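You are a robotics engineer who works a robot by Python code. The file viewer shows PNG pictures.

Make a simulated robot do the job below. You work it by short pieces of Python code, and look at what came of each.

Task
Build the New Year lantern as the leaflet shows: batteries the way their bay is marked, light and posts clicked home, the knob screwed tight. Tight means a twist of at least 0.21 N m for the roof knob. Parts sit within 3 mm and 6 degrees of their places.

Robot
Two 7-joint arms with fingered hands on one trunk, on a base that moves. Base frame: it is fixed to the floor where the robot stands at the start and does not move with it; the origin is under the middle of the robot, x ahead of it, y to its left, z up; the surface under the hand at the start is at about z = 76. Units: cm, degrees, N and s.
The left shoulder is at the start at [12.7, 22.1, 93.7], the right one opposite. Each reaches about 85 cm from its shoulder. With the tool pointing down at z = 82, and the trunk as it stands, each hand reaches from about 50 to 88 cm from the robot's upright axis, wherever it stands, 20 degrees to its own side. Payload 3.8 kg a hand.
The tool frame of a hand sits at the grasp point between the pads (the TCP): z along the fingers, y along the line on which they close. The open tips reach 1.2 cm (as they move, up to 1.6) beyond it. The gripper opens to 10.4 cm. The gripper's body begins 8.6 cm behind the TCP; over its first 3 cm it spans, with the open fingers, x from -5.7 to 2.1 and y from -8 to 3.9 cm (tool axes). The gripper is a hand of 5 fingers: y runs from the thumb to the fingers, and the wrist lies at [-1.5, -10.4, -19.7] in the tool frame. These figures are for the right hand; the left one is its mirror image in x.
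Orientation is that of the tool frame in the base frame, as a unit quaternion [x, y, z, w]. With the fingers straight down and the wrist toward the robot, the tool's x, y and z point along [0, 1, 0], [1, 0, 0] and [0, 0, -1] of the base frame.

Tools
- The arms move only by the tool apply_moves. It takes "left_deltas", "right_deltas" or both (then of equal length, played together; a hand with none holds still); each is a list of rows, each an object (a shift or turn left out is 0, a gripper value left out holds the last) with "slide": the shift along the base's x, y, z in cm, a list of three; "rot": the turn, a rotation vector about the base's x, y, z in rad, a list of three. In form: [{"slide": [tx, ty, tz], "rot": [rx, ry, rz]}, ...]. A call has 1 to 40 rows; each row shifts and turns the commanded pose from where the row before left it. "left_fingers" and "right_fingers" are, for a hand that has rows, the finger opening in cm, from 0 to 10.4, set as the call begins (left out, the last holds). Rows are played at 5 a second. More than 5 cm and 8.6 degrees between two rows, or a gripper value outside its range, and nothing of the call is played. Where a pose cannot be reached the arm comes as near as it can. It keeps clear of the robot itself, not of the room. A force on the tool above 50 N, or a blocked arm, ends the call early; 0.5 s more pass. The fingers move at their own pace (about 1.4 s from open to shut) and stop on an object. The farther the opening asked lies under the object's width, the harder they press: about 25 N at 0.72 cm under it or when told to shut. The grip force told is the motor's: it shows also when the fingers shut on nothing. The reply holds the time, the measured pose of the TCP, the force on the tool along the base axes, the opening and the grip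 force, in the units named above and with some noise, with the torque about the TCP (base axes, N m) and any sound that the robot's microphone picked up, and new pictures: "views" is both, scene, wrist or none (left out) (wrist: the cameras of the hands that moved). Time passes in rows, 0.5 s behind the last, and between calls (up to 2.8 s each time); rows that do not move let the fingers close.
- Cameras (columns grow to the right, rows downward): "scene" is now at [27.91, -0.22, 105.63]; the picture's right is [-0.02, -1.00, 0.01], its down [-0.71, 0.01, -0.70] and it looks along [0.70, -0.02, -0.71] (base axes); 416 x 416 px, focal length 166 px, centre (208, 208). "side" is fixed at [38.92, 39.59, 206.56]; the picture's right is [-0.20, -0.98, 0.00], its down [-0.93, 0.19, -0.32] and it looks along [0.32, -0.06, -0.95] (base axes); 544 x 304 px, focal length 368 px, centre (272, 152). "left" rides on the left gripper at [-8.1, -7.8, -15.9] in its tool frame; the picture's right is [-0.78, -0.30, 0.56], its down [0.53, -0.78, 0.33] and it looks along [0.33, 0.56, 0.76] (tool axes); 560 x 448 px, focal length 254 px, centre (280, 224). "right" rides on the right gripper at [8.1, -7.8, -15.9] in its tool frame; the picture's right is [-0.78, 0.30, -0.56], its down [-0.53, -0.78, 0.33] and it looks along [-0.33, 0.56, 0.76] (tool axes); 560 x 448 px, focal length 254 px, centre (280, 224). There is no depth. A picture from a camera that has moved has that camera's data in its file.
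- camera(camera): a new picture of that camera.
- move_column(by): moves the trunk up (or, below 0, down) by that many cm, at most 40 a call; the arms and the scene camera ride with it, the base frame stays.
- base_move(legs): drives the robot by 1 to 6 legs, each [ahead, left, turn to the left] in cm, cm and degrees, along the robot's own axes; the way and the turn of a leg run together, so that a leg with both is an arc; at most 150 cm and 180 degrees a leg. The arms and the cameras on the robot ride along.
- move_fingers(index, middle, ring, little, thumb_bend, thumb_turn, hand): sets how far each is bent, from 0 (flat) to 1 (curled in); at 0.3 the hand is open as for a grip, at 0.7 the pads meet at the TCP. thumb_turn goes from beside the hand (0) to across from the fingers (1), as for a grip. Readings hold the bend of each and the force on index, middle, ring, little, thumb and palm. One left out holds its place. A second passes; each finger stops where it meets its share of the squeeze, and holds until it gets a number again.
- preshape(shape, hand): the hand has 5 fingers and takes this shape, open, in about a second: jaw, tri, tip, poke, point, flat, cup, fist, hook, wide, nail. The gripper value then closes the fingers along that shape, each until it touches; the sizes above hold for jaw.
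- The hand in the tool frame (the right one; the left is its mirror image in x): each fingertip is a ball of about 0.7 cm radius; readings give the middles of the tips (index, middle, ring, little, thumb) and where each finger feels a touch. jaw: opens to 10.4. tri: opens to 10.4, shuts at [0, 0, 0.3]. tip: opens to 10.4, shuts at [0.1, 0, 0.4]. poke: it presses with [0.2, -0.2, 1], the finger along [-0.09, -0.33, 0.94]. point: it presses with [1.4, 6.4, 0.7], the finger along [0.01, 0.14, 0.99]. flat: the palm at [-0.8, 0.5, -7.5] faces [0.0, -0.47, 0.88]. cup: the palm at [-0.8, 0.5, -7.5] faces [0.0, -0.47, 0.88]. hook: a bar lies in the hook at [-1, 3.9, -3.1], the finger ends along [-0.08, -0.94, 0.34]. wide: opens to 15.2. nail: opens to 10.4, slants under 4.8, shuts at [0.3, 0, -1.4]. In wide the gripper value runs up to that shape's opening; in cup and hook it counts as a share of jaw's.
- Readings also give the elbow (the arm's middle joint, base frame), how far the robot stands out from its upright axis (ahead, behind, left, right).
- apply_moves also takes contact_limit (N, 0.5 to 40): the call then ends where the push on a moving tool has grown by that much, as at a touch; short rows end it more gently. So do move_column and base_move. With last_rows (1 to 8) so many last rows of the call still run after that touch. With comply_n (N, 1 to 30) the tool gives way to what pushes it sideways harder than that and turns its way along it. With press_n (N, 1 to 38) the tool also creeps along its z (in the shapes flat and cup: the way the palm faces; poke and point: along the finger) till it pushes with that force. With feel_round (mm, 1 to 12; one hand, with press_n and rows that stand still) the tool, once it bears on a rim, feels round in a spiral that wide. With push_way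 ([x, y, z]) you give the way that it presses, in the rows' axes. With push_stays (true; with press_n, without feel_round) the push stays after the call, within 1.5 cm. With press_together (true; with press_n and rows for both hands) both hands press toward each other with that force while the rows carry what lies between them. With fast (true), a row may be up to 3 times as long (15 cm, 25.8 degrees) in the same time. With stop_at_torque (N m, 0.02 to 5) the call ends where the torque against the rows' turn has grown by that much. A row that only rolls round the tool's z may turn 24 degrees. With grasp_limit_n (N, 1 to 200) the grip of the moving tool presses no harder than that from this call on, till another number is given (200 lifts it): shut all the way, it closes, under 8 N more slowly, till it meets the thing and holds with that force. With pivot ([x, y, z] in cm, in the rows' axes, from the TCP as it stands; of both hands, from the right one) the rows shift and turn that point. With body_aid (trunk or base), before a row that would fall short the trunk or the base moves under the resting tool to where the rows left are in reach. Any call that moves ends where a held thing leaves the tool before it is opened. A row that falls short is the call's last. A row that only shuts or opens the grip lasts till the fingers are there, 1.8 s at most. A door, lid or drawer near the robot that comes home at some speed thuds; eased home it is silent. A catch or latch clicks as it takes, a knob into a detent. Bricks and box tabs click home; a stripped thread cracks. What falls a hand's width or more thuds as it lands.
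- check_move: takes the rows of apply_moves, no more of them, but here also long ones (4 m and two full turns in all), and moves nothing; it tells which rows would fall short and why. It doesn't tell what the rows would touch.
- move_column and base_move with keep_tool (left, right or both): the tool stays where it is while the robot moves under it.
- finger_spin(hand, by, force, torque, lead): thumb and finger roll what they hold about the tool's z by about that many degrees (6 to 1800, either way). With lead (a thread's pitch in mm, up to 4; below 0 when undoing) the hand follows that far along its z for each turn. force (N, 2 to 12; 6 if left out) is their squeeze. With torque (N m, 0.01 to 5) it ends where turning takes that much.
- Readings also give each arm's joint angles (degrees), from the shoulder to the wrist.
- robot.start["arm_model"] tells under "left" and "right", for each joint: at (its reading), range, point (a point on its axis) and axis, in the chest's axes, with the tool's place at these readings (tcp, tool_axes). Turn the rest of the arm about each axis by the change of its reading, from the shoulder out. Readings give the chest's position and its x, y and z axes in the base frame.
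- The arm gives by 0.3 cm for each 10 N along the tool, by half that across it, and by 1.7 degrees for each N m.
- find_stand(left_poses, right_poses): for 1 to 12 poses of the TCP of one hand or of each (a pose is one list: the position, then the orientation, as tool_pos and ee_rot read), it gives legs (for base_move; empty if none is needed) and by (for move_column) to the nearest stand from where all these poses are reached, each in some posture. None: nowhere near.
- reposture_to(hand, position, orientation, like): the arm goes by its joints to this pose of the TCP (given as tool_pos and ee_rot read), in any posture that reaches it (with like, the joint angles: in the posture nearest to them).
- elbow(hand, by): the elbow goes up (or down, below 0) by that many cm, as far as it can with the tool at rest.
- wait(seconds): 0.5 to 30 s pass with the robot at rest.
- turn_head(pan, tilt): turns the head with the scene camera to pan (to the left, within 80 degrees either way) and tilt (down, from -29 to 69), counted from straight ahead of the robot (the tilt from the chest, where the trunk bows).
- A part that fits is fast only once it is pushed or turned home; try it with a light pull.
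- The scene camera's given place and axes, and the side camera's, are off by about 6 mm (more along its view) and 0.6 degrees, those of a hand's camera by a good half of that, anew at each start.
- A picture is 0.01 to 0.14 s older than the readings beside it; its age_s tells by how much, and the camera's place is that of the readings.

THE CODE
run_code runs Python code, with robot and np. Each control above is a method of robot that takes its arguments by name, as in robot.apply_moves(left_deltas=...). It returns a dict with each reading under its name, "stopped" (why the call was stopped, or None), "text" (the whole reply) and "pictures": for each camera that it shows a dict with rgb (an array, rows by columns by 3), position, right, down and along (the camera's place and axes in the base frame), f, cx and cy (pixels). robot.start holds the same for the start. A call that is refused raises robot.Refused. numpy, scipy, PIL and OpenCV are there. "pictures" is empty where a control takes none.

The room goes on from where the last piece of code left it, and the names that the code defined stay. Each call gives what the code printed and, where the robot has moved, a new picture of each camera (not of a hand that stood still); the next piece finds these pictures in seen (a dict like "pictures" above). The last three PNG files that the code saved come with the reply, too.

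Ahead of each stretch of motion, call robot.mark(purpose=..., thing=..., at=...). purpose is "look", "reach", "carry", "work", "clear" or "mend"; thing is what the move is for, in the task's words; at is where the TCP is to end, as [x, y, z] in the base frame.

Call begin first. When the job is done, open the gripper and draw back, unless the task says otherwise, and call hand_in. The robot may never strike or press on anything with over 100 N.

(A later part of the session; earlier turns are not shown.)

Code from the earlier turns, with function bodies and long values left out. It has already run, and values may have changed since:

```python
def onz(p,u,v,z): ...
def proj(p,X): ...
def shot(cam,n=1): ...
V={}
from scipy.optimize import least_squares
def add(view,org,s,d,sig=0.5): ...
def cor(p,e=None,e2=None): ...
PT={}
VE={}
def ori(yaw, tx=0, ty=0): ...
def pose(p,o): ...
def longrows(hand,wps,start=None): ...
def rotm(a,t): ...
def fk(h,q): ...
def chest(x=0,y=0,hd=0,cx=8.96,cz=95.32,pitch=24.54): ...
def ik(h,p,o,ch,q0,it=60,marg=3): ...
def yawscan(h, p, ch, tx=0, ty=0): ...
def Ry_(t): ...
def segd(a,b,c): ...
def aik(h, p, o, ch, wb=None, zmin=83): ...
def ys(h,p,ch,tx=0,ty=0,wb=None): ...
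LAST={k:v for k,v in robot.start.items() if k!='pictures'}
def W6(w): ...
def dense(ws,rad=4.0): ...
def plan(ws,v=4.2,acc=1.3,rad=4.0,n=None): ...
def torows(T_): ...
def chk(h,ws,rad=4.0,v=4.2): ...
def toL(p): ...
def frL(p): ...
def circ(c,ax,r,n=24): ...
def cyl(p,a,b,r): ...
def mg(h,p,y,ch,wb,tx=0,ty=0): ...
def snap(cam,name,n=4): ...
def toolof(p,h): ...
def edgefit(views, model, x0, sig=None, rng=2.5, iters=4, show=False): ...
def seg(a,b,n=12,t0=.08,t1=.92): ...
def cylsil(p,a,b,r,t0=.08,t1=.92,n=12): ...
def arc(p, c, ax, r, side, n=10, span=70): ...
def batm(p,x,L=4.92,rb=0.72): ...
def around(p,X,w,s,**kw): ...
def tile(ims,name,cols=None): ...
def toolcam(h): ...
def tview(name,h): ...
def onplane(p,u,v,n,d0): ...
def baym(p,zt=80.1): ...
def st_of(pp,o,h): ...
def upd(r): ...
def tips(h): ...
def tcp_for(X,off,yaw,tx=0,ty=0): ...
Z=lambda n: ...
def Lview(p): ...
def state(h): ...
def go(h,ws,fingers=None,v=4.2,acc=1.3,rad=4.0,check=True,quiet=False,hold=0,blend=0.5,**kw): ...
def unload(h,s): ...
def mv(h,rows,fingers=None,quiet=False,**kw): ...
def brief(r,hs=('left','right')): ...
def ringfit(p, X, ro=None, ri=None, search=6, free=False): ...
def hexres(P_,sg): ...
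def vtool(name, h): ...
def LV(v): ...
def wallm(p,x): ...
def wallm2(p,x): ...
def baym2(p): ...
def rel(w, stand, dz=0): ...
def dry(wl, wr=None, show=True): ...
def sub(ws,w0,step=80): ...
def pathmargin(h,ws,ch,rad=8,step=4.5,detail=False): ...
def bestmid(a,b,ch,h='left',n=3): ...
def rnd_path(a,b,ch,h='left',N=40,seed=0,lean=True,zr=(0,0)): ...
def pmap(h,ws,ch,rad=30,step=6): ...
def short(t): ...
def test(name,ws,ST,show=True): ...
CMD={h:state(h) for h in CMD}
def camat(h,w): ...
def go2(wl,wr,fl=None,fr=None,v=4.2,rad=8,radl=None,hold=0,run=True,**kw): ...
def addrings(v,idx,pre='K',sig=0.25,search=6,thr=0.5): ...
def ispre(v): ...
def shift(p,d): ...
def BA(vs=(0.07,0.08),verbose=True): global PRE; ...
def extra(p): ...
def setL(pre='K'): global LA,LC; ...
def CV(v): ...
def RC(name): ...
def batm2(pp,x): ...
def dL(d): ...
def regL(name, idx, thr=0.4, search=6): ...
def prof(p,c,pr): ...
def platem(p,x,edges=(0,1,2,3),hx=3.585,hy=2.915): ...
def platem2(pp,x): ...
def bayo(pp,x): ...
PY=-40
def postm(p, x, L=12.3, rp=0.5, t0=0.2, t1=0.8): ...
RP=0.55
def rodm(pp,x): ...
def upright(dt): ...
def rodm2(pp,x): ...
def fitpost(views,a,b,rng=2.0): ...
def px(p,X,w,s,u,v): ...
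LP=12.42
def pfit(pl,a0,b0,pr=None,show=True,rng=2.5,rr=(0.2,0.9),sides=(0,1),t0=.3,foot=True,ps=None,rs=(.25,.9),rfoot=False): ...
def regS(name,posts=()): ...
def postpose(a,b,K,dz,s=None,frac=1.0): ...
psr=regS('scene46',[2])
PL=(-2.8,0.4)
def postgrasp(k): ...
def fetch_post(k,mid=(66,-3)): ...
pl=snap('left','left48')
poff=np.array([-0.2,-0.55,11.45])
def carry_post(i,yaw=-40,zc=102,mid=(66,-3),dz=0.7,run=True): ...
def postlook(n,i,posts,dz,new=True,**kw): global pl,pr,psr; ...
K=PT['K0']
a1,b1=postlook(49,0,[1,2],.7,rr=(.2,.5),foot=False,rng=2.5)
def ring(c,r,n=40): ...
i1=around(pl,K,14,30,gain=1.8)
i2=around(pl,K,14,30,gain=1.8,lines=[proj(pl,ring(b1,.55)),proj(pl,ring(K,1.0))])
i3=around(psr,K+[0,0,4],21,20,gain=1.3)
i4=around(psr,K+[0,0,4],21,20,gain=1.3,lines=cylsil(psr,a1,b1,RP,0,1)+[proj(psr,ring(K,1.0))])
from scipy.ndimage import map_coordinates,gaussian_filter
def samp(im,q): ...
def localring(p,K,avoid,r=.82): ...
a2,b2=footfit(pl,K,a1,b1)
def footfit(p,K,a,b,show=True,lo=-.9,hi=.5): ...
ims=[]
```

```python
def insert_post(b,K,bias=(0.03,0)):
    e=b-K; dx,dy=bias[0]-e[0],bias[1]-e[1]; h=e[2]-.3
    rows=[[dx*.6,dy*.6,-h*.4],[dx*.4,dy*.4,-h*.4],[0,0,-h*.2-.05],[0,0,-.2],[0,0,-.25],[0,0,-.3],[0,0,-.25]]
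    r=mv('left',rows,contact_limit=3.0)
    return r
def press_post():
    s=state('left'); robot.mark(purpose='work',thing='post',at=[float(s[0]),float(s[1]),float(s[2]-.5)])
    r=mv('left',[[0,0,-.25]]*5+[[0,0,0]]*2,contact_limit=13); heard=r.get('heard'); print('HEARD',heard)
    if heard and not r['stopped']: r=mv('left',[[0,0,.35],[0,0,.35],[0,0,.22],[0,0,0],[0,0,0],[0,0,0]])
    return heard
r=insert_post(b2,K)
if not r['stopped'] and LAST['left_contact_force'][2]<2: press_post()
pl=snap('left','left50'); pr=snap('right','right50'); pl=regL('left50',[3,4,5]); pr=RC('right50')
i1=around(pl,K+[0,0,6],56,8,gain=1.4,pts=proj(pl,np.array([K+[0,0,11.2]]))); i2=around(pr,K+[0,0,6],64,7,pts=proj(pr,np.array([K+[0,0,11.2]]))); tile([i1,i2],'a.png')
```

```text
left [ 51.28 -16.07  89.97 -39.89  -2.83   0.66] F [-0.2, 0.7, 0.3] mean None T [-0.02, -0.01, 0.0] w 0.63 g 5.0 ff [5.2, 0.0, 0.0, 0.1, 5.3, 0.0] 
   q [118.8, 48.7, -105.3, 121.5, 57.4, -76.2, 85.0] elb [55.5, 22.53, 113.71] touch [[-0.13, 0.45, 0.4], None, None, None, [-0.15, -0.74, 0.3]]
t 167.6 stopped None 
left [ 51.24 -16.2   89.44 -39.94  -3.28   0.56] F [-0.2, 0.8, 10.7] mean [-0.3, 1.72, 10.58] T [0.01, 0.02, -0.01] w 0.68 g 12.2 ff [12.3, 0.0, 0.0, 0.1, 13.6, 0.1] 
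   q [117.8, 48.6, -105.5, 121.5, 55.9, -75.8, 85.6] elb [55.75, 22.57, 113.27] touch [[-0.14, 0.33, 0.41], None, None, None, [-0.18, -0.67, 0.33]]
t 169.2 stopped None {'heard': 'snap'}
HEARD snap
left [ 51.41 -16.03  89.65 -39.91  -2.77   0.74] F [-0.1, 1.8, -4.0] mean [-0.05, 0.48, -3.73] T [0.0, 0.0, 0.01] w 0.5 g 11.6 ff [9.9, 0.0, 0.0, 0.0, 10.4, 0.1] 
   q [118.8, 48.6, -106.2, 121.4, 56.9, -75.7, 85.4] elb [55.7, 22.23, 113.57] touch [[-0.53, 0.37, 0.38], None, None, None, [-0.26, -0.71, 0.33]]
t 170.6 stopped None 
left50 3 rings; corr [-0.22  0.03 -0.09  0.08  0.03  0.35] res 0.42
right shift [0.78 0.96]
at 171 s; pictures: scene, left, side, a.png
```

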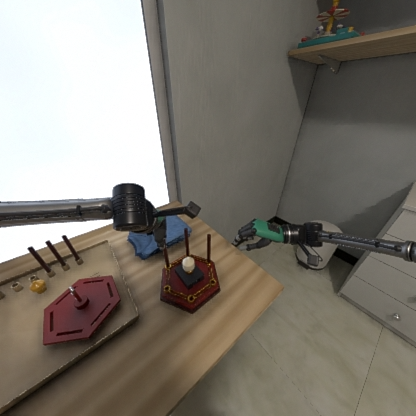

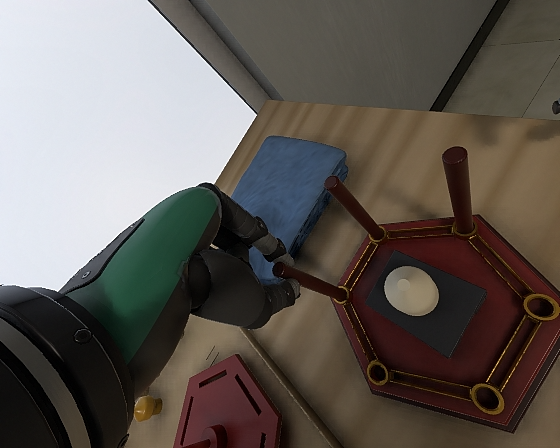

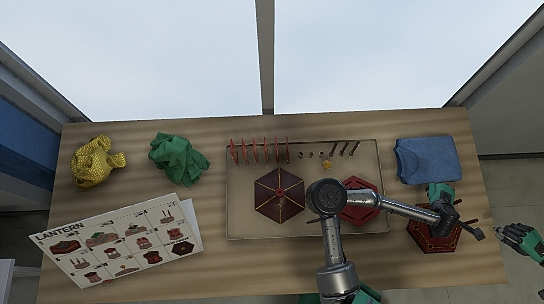

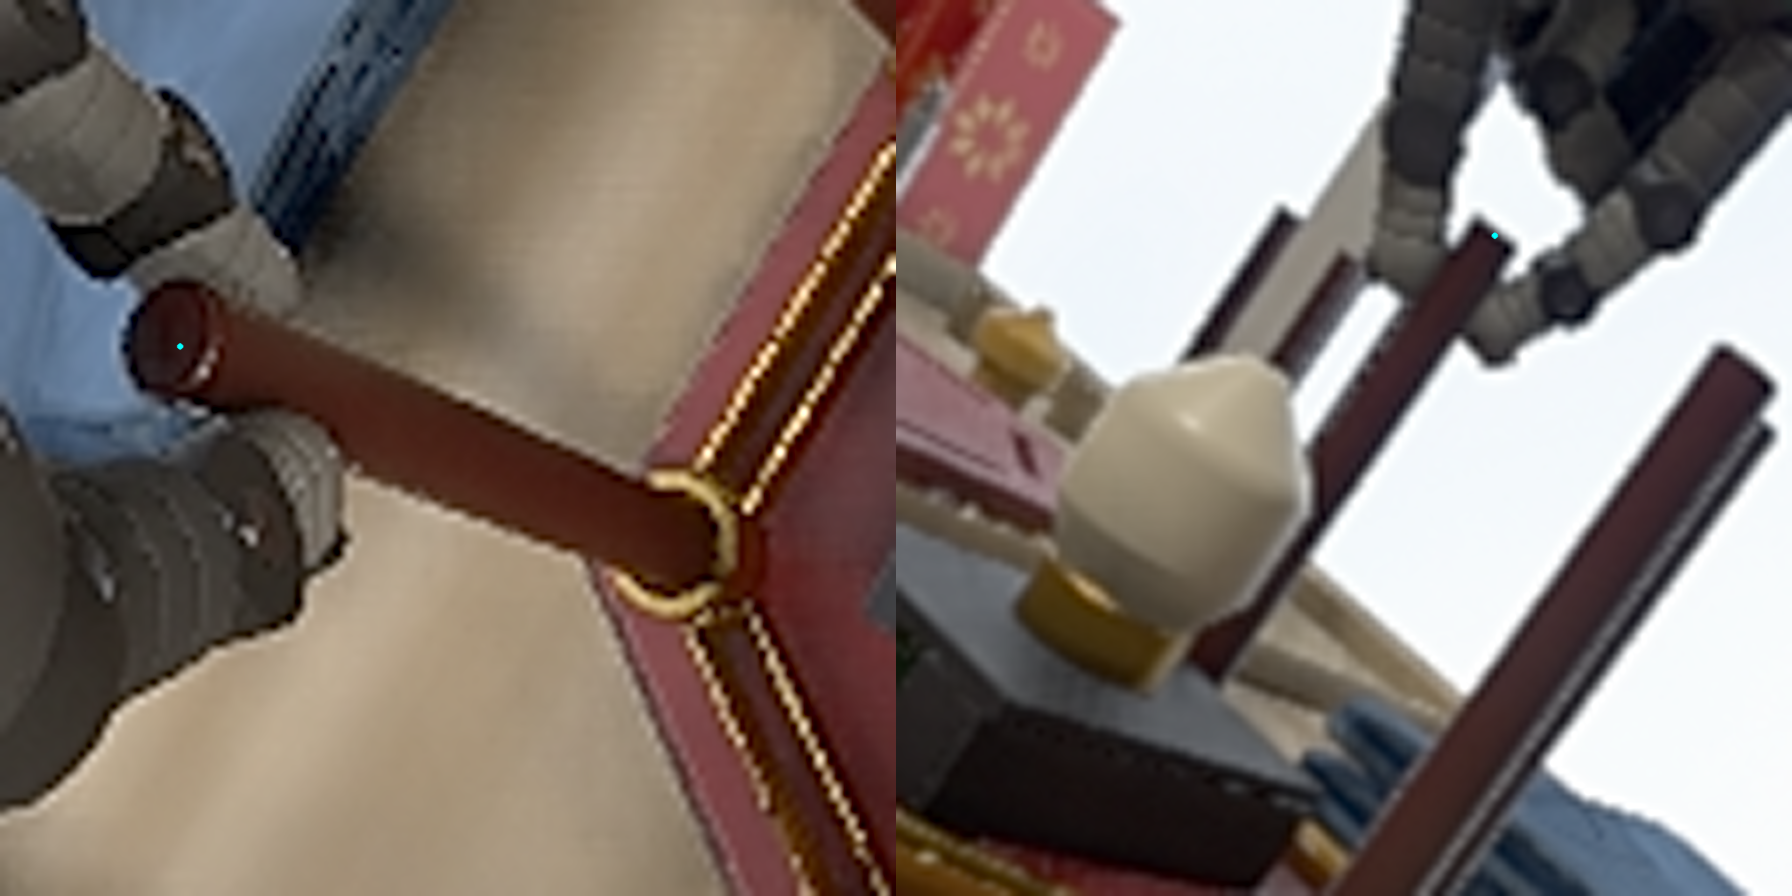

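```python
for i in (3,4,5):
    w=tcp_for(PT[f'K{i}']+[0,0,.7],poff,-40,*PL); c=state('left')
    chk('left',[c+[0,0,13,0,0,0],np.r_[w[:2],104,w[3:]],w,w+[0,0,-2.5,0,0,0]],rad=[3,3,1])
poff=np.array([-0.3,-0.6,11.45])
def postgrasp(k): 
    P_=PT[f'P{k}']; return tcp_for([P_[0],P_[1]-.1,P_[2]-1.4],[-0.03,-0.02,0.33],PY,*PL)
g=fetch_post(4)
def gcheck(k,n):
    pl=snap('left',f'left{n}'); P_=PT[f'P{k}']
    x=edgefit([pl],lambda p,x:[arc(p,P_+[x[0],x[1],0],[0,0,1],RP,-1,14,85)]+cylsil(p,P_+[x[0],x[1],0],P_+[x[0],x[1],-12.4],RP,.05,.4,8),[0,-.05],sig=[.3,.3],rng=2)
    X=P_+[x[0],x[1],0]
    around(pl,P_,40,8,name='a.png',lines=[proj(pl,ring(X,.55))],pts=proj(pl,tips('left')[[0,4]]))
    s=state('left'); o=ori(*s[3:]).inv().apply(X-[0,0,1.3]-s[:3]); print('post in tool',o); return o
o=gcheck(4,51)
```

```text
10 rows: every row is in reach 
10 rows: every row is in reach 
8 rows: every row is in reach 
err [-0.08  0.19  0.03  0.04 -0.07  0.29]
left [ 77.61   9.69  87.57 -39.96  -2.87   0.69] F [0.2, 0.5, 0.9] mean [-0.45, -0.12, -0.28] T [-0.02, -0.01, 0.01] w 2.73 g 0.1 ff [0.0, 0.0, 0.0, 0.0, 0.0, 0.1] 
   q [113.2, 94.1, -101.9, 103.0, 75.6, -50.8, 20.0] elb [48.4, 43.02, 107.78] touch None
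t 176.5 stopped None 
fit [0.05 0.07] med res 0.11 n 30
a.png origin 234 227 scale 8
post in tool [0.04 0.1  0.27]
at 177 s; pictures: scene, left, side, a.png
```

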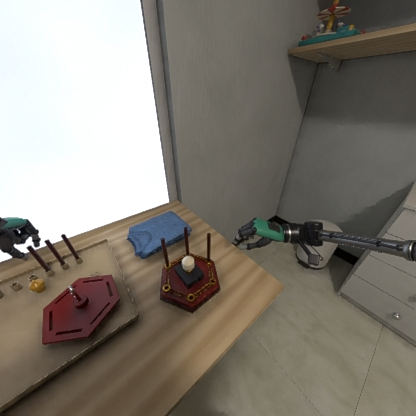

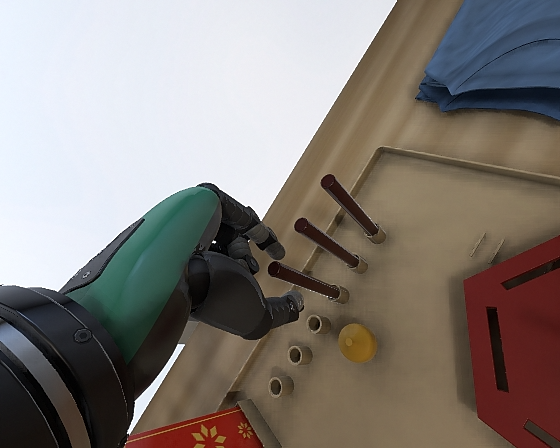

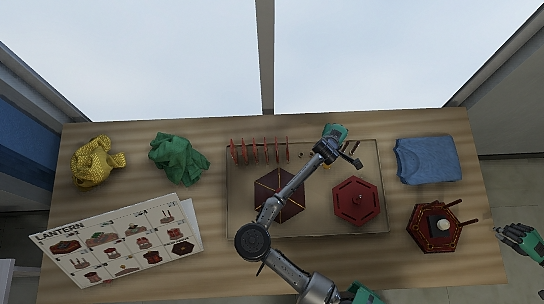

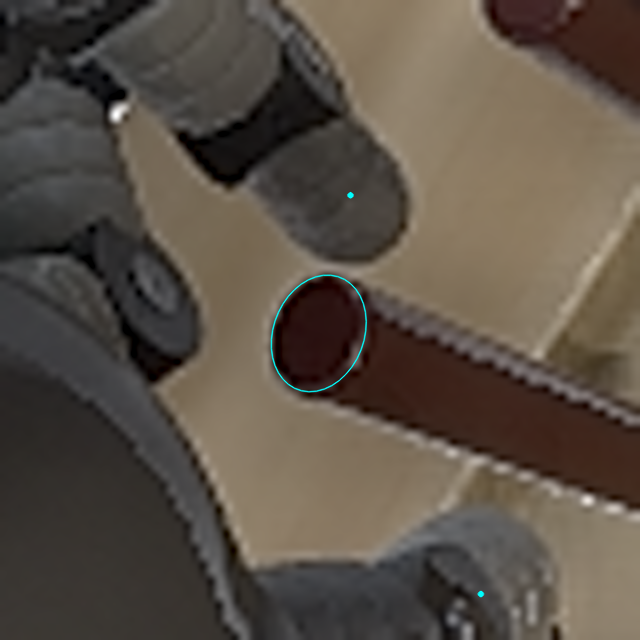

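```python
def grip_post():
    r=mv('left',Z(1),fingers=0,grasp_limit_n=12,quiet=True); print(LAST['left_grip_width'],LAST['left_finger forces'],r.get('left_touch'))
    assert 0.5<LAST['left_grip_width']<1.1 and LAST['left_finger forces'][0]>3
grip_post()
poff=np.array([-0.2,-0.55,11.35])
r=carry_post(3,zc=102.5)
def postlook(n,i,posts,new=True,**kw):
    global pl,pr
    if new: snap('left',f'left{n}'); snap('right',f'right{n}')
    free=[j for j in range(6) if j!=i and j not in posts]
    pl=regL(f'left{n}',free) if len(free)>=2 else cor(V[f'left{n}'])
    pr=RC(f'right{n}'); K=PT[f'K{i}']
    s=state('left'); Ro=ori(*s[3:]); b0=s[:3]+Ro.apply(poff); a0=s[:3]+Ro.apply([-.15,.0,poff[2]-LP+.02])
    a,b=pfit(pl,a0,b0,pr,foot=False,**kw);  print('stereo foot-K',b-K,'top-K',a-K); return a,b
K=PT['K3']; a1,b1=postlook(52,3,[0,1,2],rr=(.2,.92),rfoot=True)
a2,b2=footfit(pl,K,a1,b1)
```

```text
0.76 [10.8, 0.1, 0.0, 0.0, 10.6, 0.0] [[-0.11, 0.4, 0.43], None, None, None, [-0.15, -0.68, 0.27]]
err [-0.04  0.26  0.11 -0.01 -0.07  0.37]
left [ 37.07 -21.1   91.65 -40.01  -2.87   0.77] F [0.1, -0.1, -0.1] mean [-0.12, 0.12, -0.12] T [-0.03, -0.04, 0.02] w 0.71 g 11.8 ff [10.8, 0.0, 0.0, 0.1, 10.9, 0.0] 
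   q [118.9, 24.1, -98.6, 119.3, 62.9, -89.9, 102.5] elb [52.23, 10.29, 115.23] touch [[-0.12, 0.36, 0.41], None, None, None, [-0.08, -0.71, 0.36]]
t 183.4 stopped None 
left52 2 rings; corr [-0.11  0.06  0.   -0.02 -0.03  0.03] res 0.25
right shift [1.28 0.53]
fit [ 37.13 -20.96  92.78  -0.19  -0.21] med res 0.1 n 101
stereo foot-K [-0.1   0.28  0.89] top-K [ 0.1   0.5  13.31]
ring shift [-0.9  -0.64  0.34]
foot end shift 0.22 contrast 0.22
fit [-0.05  0.04] med res 0.07 n 37
foot-K [-0.32  0.32  0.89] top-K [ 0.1   0.46 13.31]
at 183 s; pictures: scene, left, side, a.png, b.png
```

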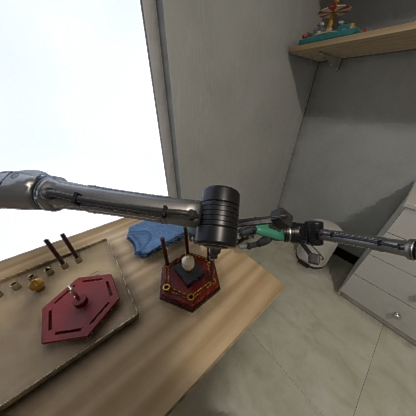

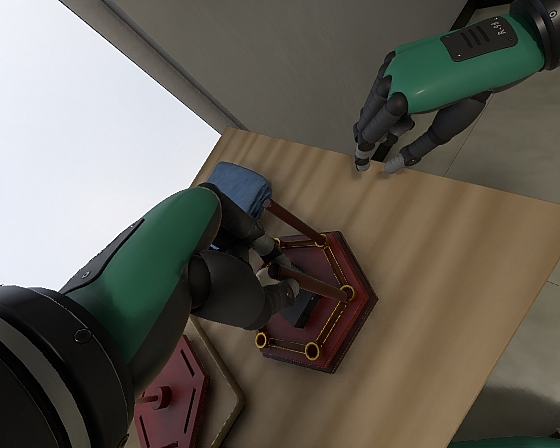

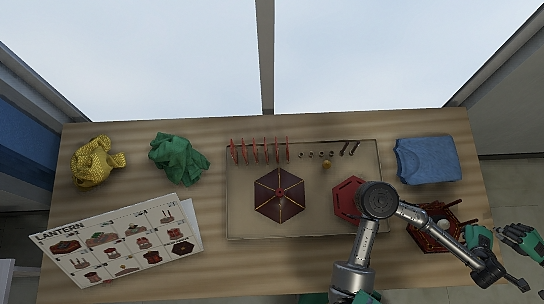

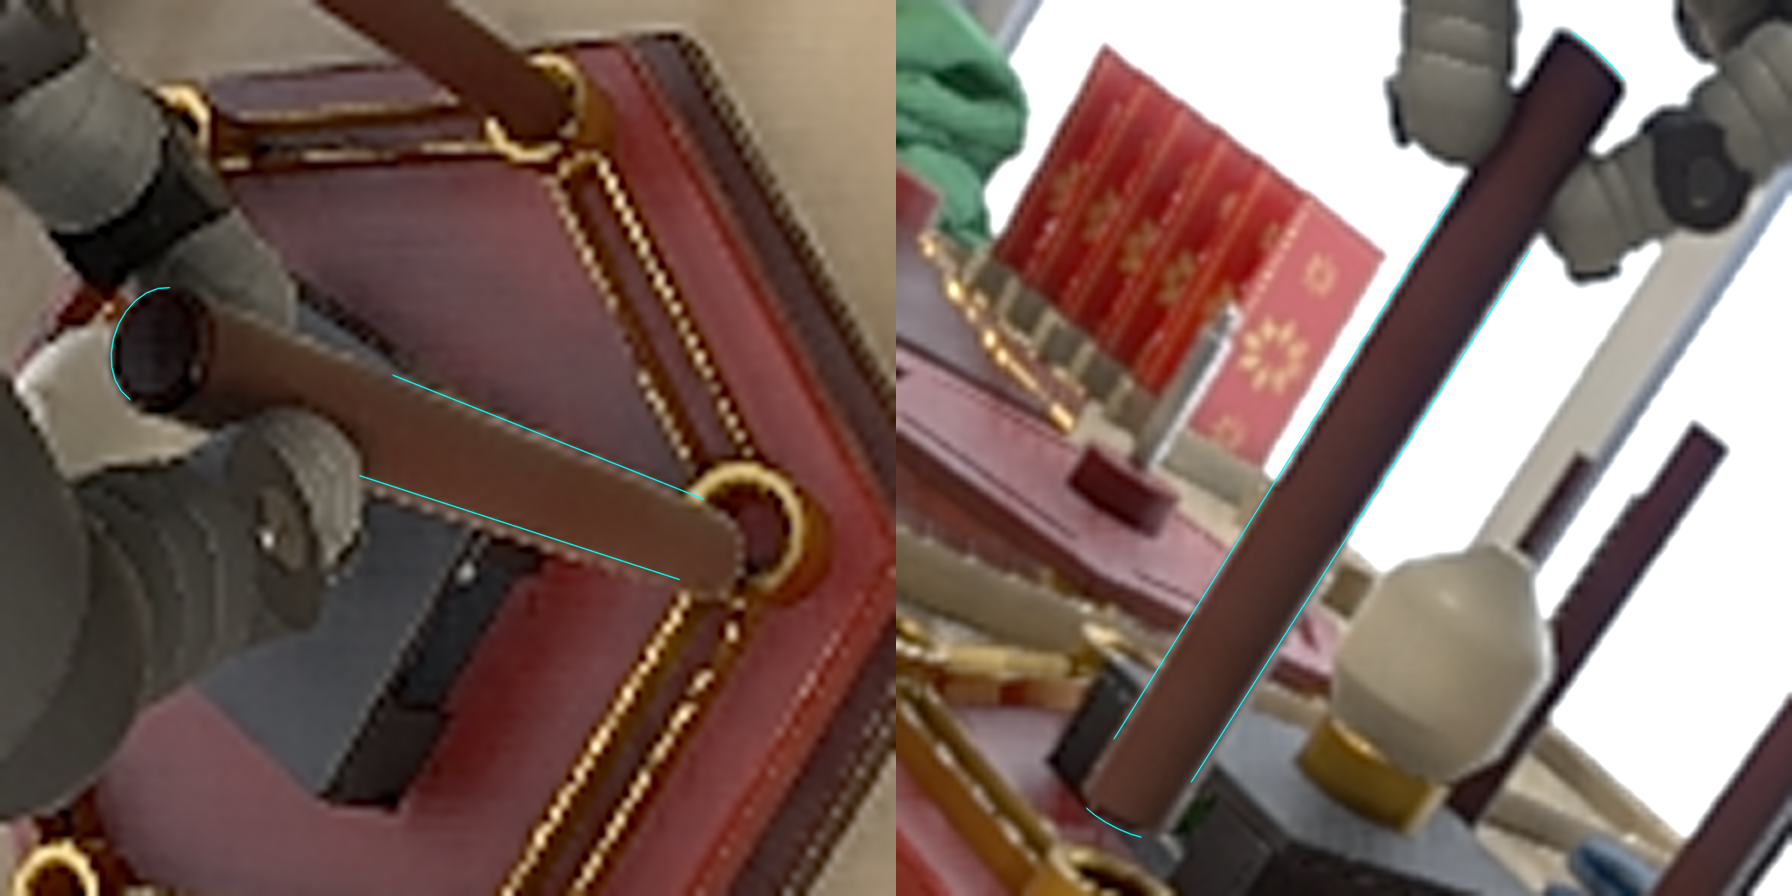

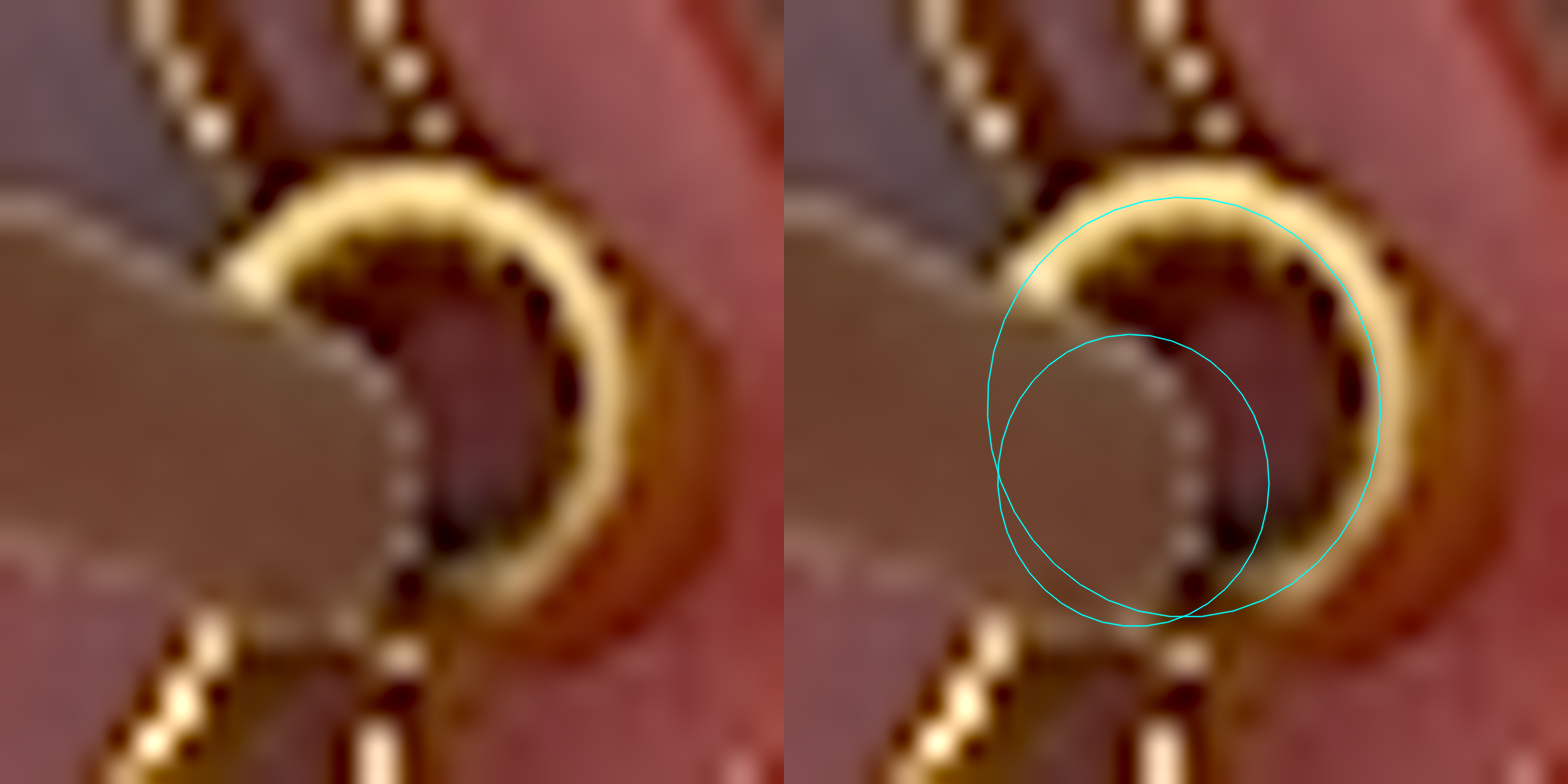

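```python
def manual(p,K,h,foot,rc,s=28):
    d=(np.array(foot,float)-rc)/s; u=proj(p,K)+d
    return onz(p,u[0],u[1],K[2]+h)
b3=manual(pl,K,.89,(289,490),(407,400)); print(b3-K)
tile([around(pr,K+[0,0,.5],24,18,gain=1.5),around(pr,K+[0,0,.5],24,18,gain=1.5,lines=[proj(pr,ring(b3,.55)),proj(pr,ring(K,.95))])],'a.png')
```

```text
[-0.09  0.49  0.89]
at 183 s; pictures: a.png
```

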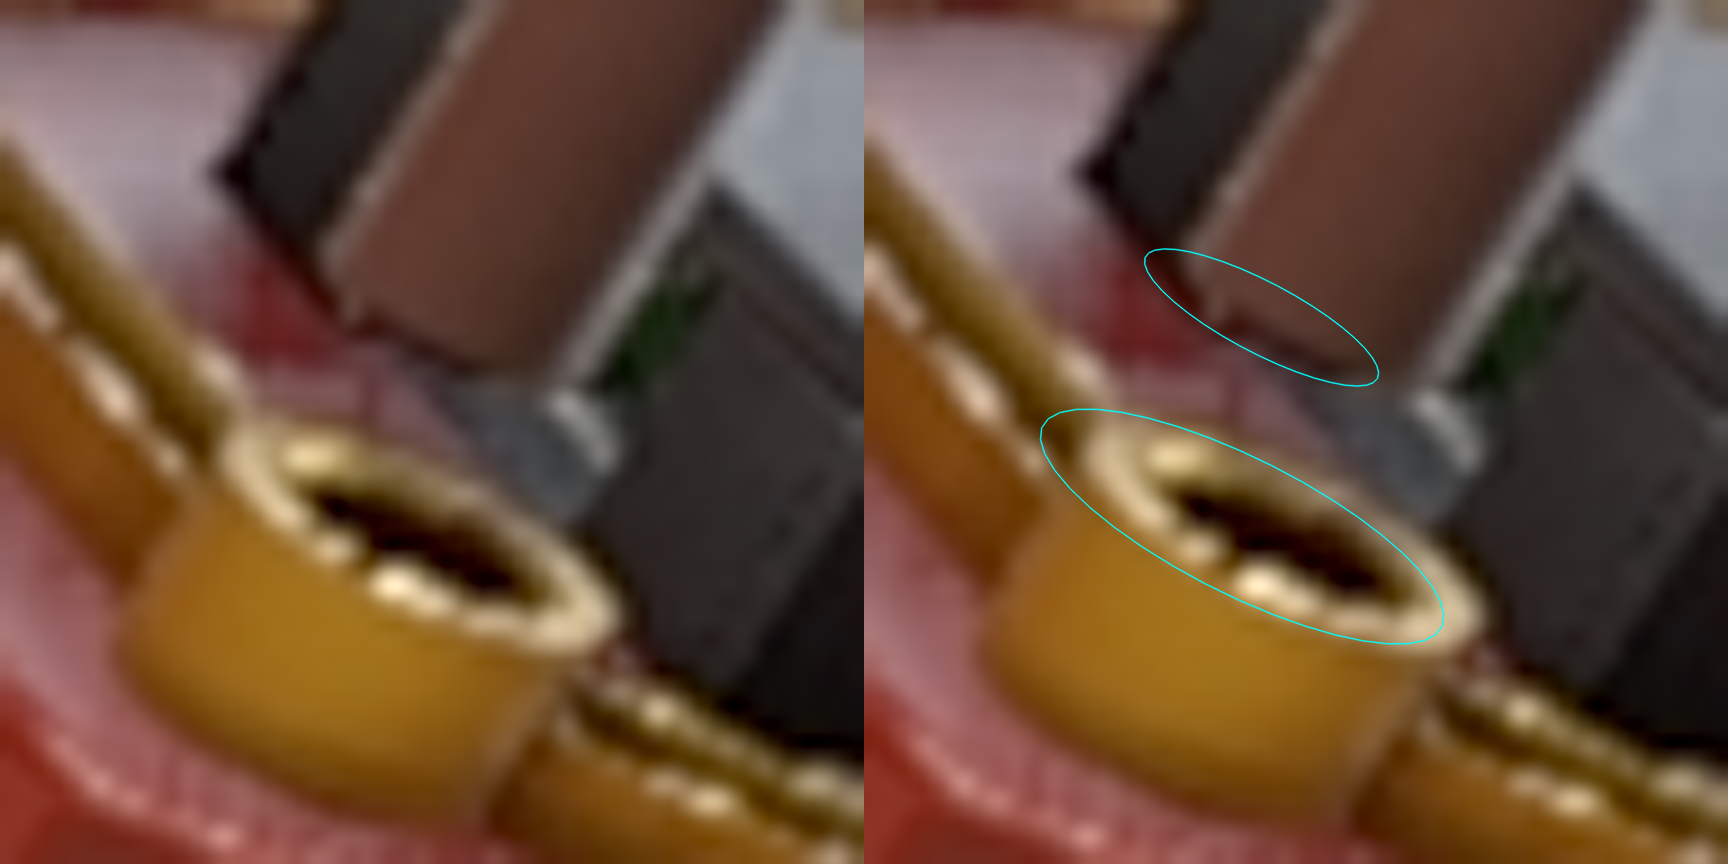

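```python
def press_post(pull=.85):
    s=state('left'); robot.mark(purpose='work',thing='post',at=[float(s[0]),float(s[1]),float(s[2]-.5)])
    r=mv('left',[[0,0,-.25]]*5+[[0,0,0]]*2,contact_limit=14); heard=r.get('heard'); print('HEARD',heard)
    if heard and not r['stopped']: r=mv('left',[[0,0,.35],[0,0,.3],[0,0,pull-.65],[0,0,0],[0,0,0],[0,0,0]])
    return heard
r=insert_post(b3,K)
if not r['stopped'] and LAST['left_contact_force'][2]<2: press_post()
def postdone(n,i):
    K=PT[f'K{i}']; pl=snap('left',f'left{n}'); snap('right',f'right{n}'); pr=RC(f'right{n}')
    i1=around(pl,K+[0,0,6],56,7,gain=1.4,pts=proj(pl,np.array([K+[0,0,11.2]]))); i2=around(pr,K+[0,0,6],78,5,pts=proj(pr,np.array([K+[0,0,11.2]]))); tile([i1,i2],'a.png')
postdone(53,3)
```

```text
left [ 37.22 -21.77  90.68 -40.01  -2.89   0.73] F [0.4, -0.1, -0.6] mean None T [0.0, 0.0, 0.01] w 0.69 g 12.6 ff [11.5, 0.0, 0.0, 0.0, 11.5, 0.1] 
   q [117.7, 23.1, -99.2, 117.9, 61.5, -89.3, 102.5] elb [52.07, 9.99, 114.63] touch [[-0.1, 0.44, 0.4], None, None, None, [-0.12, -0.67, 0.28]]
t 185.2 stopped stopped in row 7 (left hand): the force on the tool changed by as much as was asked; the commanded pose now lies on the row's line, as far along as the tool got 
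right shift [0.97 0.37]
at 185 s; pictures: scene, left, side, a.png
```

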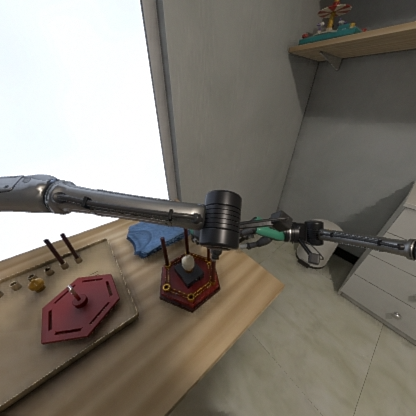

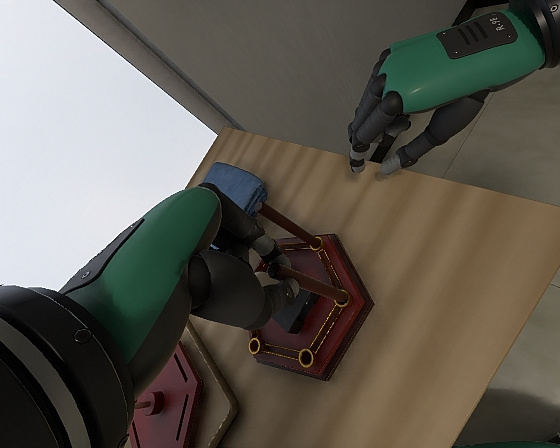

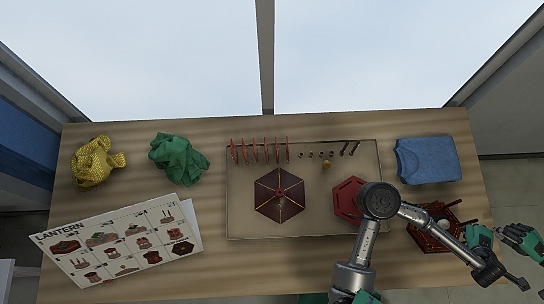

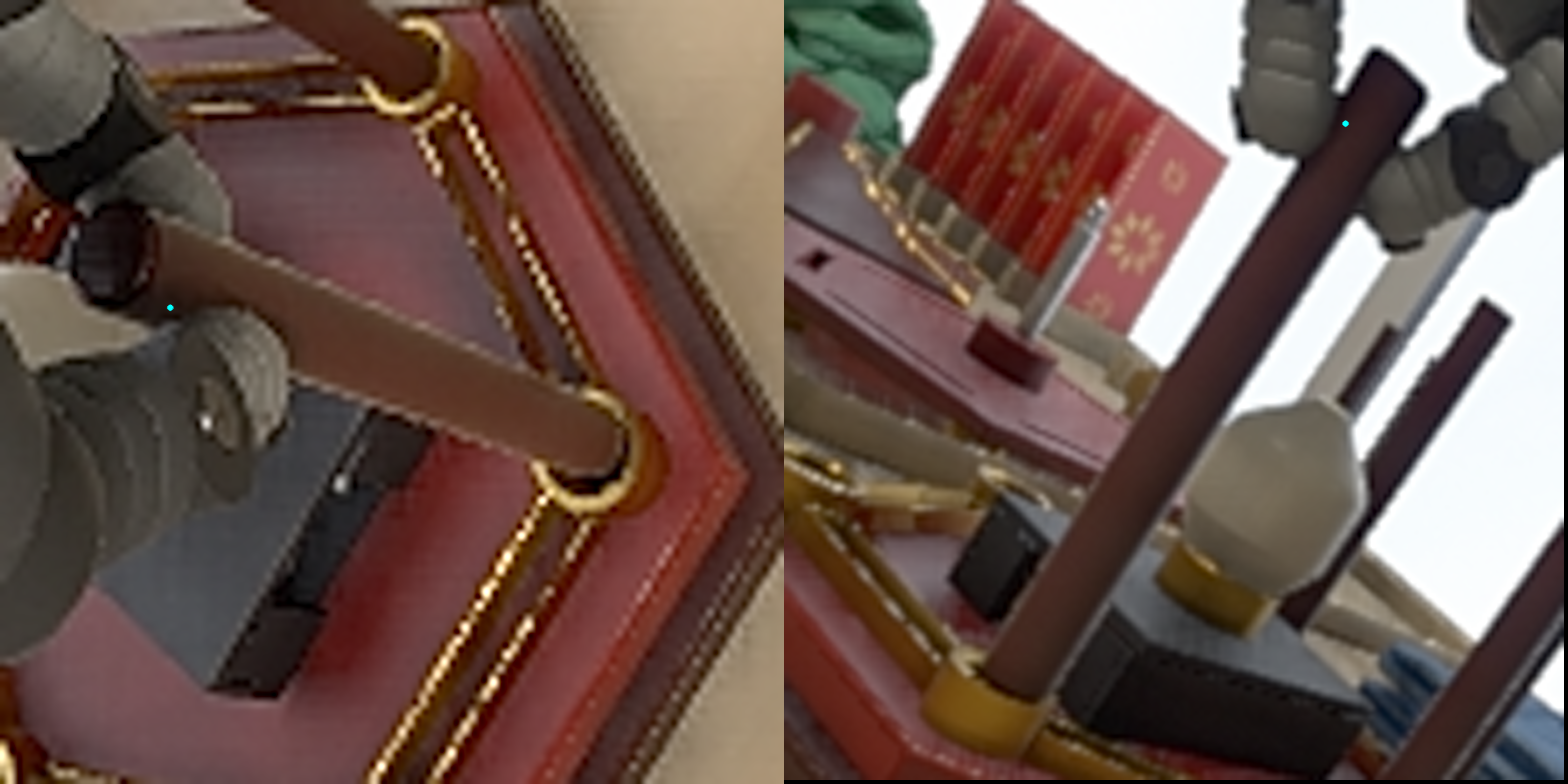

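```python
pl=CV('left53') if 'left53' in VE else cor(V['left53']); pr=RC('right53')
tile([around(pl,K,14,28,gain=1.6),around(pr,K,20,19.6,gain=1.5)],'a.png'); print(CMD['left'],state('left'))
```

```text
right shift [0.97 0.37]
[ 37.22 -21.77  90.68 -40.01  -2.89   0.73] [ 37.22 -21.77  90.68 -40.01  -2.89   0.73]
at 185 s; pictures: a.png
```

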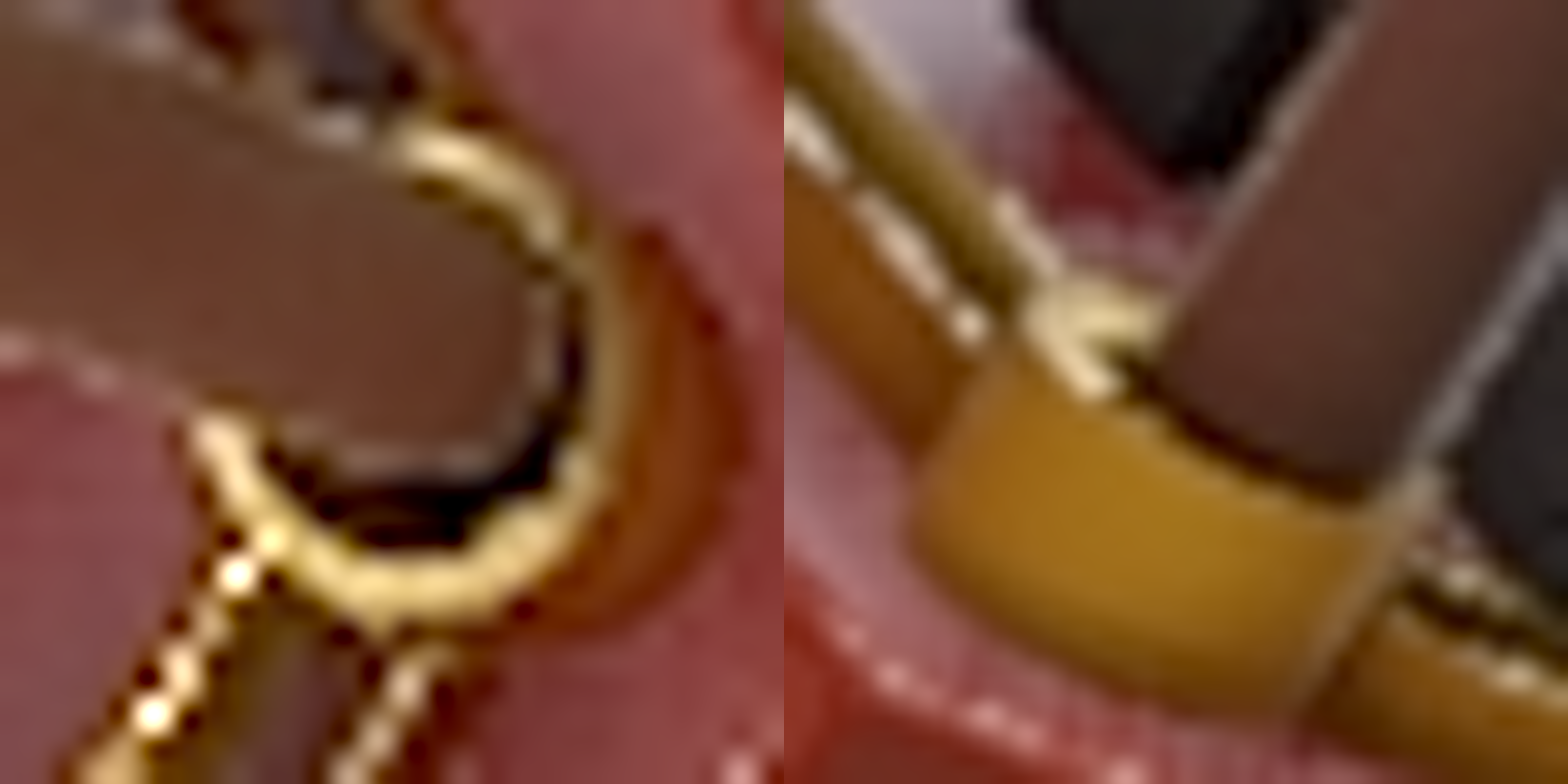

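```python
e=manual(pl,K,0,(415,325),(408,371))-K; print(e)
robot.mark(purpose='carry',thing='post',at=[37.2,-21.6,89.6])
r=mv('left',[[-e[0]*.3,-e[1]*.3,.13],[-e[0]*.7,-e[1]*.7,0],[0,0,-.15],[0,0,-.2],[0,0,-.25],[0,0,-.25]],contact_limit=3.0)
if not r['stopped'] and LAST['left_contact_force'][2]<2: press_post()
postdone(54,3)
```

```text
[ 0.05 -0.17  0.  ]
left [ 37.06 -21.63  90.   -39.94  -2.89   0.63] F [-0.1, 0.1, 0.8] mean None T [-0.04, -0.03, -0.02] w 0.69 g 12.2 ff [11.6, 0.0, 0.1, 0.1, 11.4, 0.0] 
   q [117.0, 23.2, -99.8, 118.5, 60.6, -89.2, 103.3] elb [52.27, 9.9, 114.24] touch [[-0.08, 0.42, 0.43], None, None, None, [-0.12, -0.72, 0.2]]
t 186.7 stopped None 
left [ 37.3  -21.55  89.47 -39.97  -3.28   0.44] F [-0.8, -1.2, 12.3] mean [-0.28, -1.45, 11.69] T [0.0, 0.02, 0.01] w 0.74 g 12.3 ff [14.1, 0.0, 0.0, 0.0, 13.4, 0.0] 
   q [116.2, 23.4, -100.4, 118.7, 59.1, -88.8, 103.8] elb [51.99, 9.8, 113.69] touch [[-0.05, 0.5, 0.38], None, None, None, [-0.09, -0.7, 0.28]]
t 188.3 stopped None {'heard': 'snap'}
HEARD snap
left [ 37.16 -21.58  89.45 -39.95  -2.91   0.65] F [1.7, -1.3, 0.3] mean [0.99, -1.53, -0.07] T [-0.06, -0.01, 0.04] w 0.8 g 11.9 ff [12.2, 0.0, 0.1, 0.0, 10.3, 0.0] 
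   q [116.3, 23.1, -100.0, 118.5, 59.7, -89.2, 103.5] elb [52.21, 9.78, 113.74] touch [[-0.17, 0.47, 0.49], None, None, None, [-0.15, -0.71, 0.26]]
t 189.7 stopped None 
right shift [0.76 0.51]
at 190 s; pictures: scene, left, side, a.png
```

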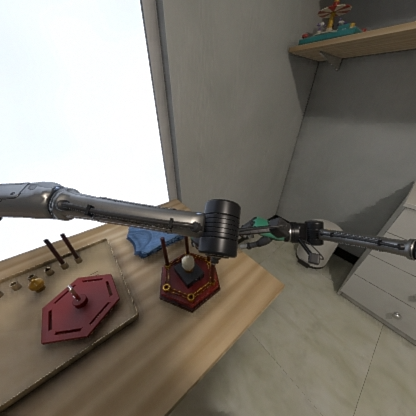

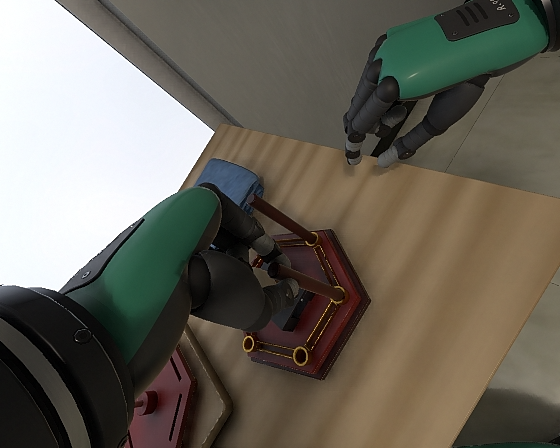

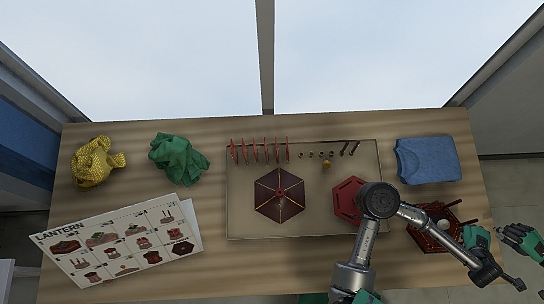

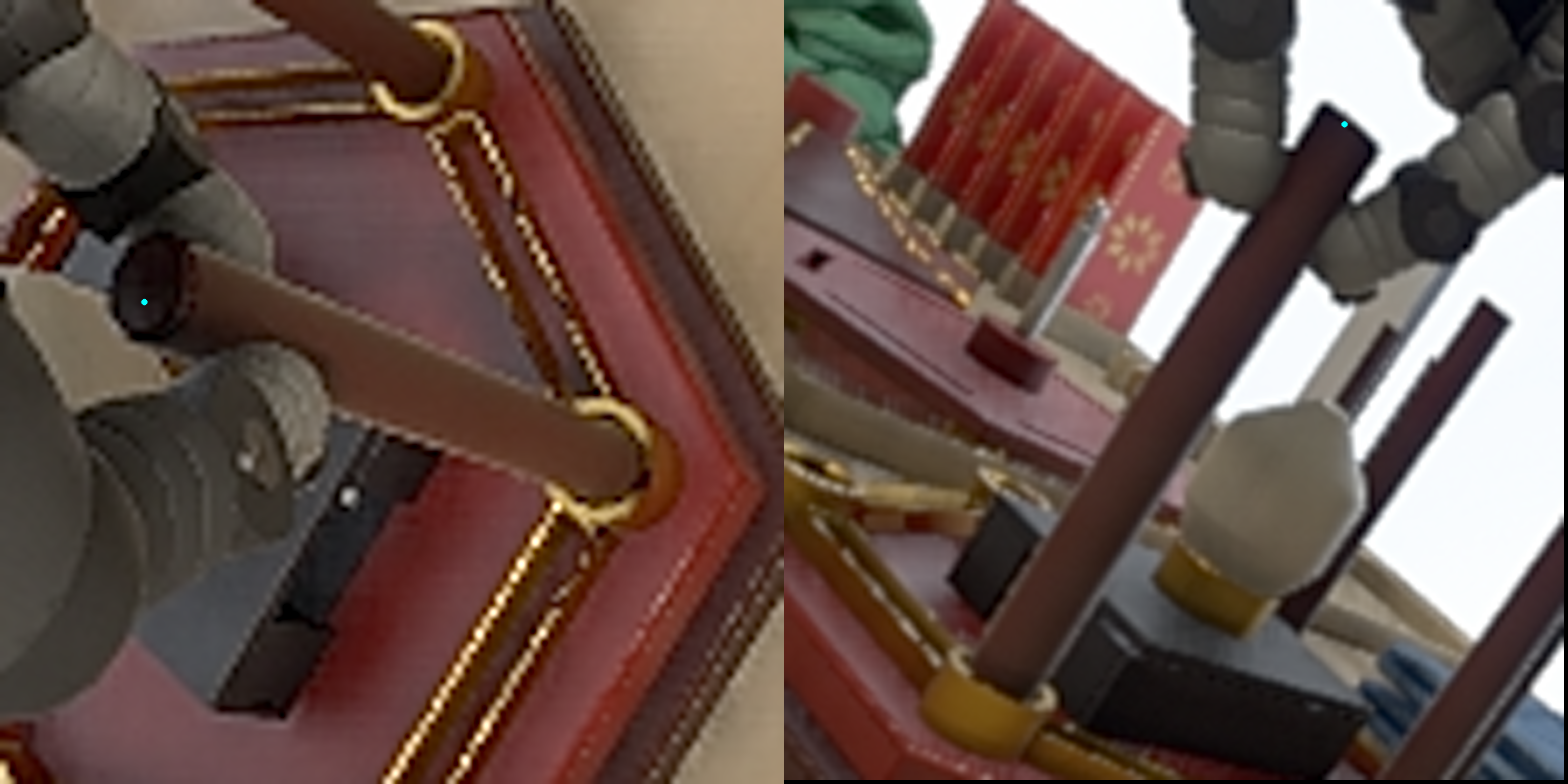

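```python
g=fetch_post(5); o=gcheck(5,55)
if abs(o[0]+.03)<.15 and abs(o[1])<.3:
    grip_post()
    r=carry_post(4,zc=102.5); err=state('left')-CMD['left']
    K=PT['K4']; a1,b1=postlook(56,4,[0,1,2,3],rr=(.2,.92),rfoot=True,show=False)
    tile([around(pl,K,14,28,gain=1.6),around(pr,K+[0,0,.5],20,19.6,gain=1.5)],'a.png')
```

```text
err [ 0.09  0.16 -0.01 -0.01  0.12 -0.25]
left [ 77.15   5.92  87.52 -40.01  -2.68   0.15] F [-1.1, 0.9, -0.6] mean [-0.05, 0.01, -0.22] T [0.01, 0.01, 0.02] w 2.67 g 0.1 ff [0.1, 0.0, 0.0, 0.0, 0.0, 0.0] 
   q [106.7, 88.2, -97.6, 101.5, 73.1, -50.1, 26.1] elb [50.44, 40.94, 108.32] touch None
t 195.6 stopped None 
fit [0.03 0.16] med res 0.11 n 29
a.png origin 235 228 scale 8
post in tool [ 0.01 -0.13  0.22]
0.62 [7.6, 0.0, 0.0, 0.0, 7.9, 0.1] [[-0.23, 0.47, 0.38], None, None, None, [-0.11, -0.58, 0.31]]
err [ 0.17 -0.    0.24  0.09  0.01 -0.21]
left [ 38.46 -13.95  91.78 -39.91  -2.79   0.19] F [-0.1, 0.3, -0.8] mean [0.09, 0.17, -0.11] T [0.0, 0.0, 0.01] w 0.39 g 5.4 ff [4.9, 0.1, 0.0, 0.1, 5.1, 0.0] 
   q [116.1, 37.5, -96.8, 134.5, 60.3, -93.0, 103.5] elb [54.73, 16.87, 113.95] touch [[-0.21, 0.53, 0.43], None, None, None, [-0.08, -0.64, 0.42]]
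t 202.1 stopped None 
right shift [1.25 0.65]
fit [ 38.24 -14.15  93.1   -0.11   0.22] med res 0.12 n 81
stereo foot-K [-0.09  0.11  1.2 ] top-K [ 0.02 -0.1  13.62]
at 202 s; pictures: scene, left, side, a.png
```

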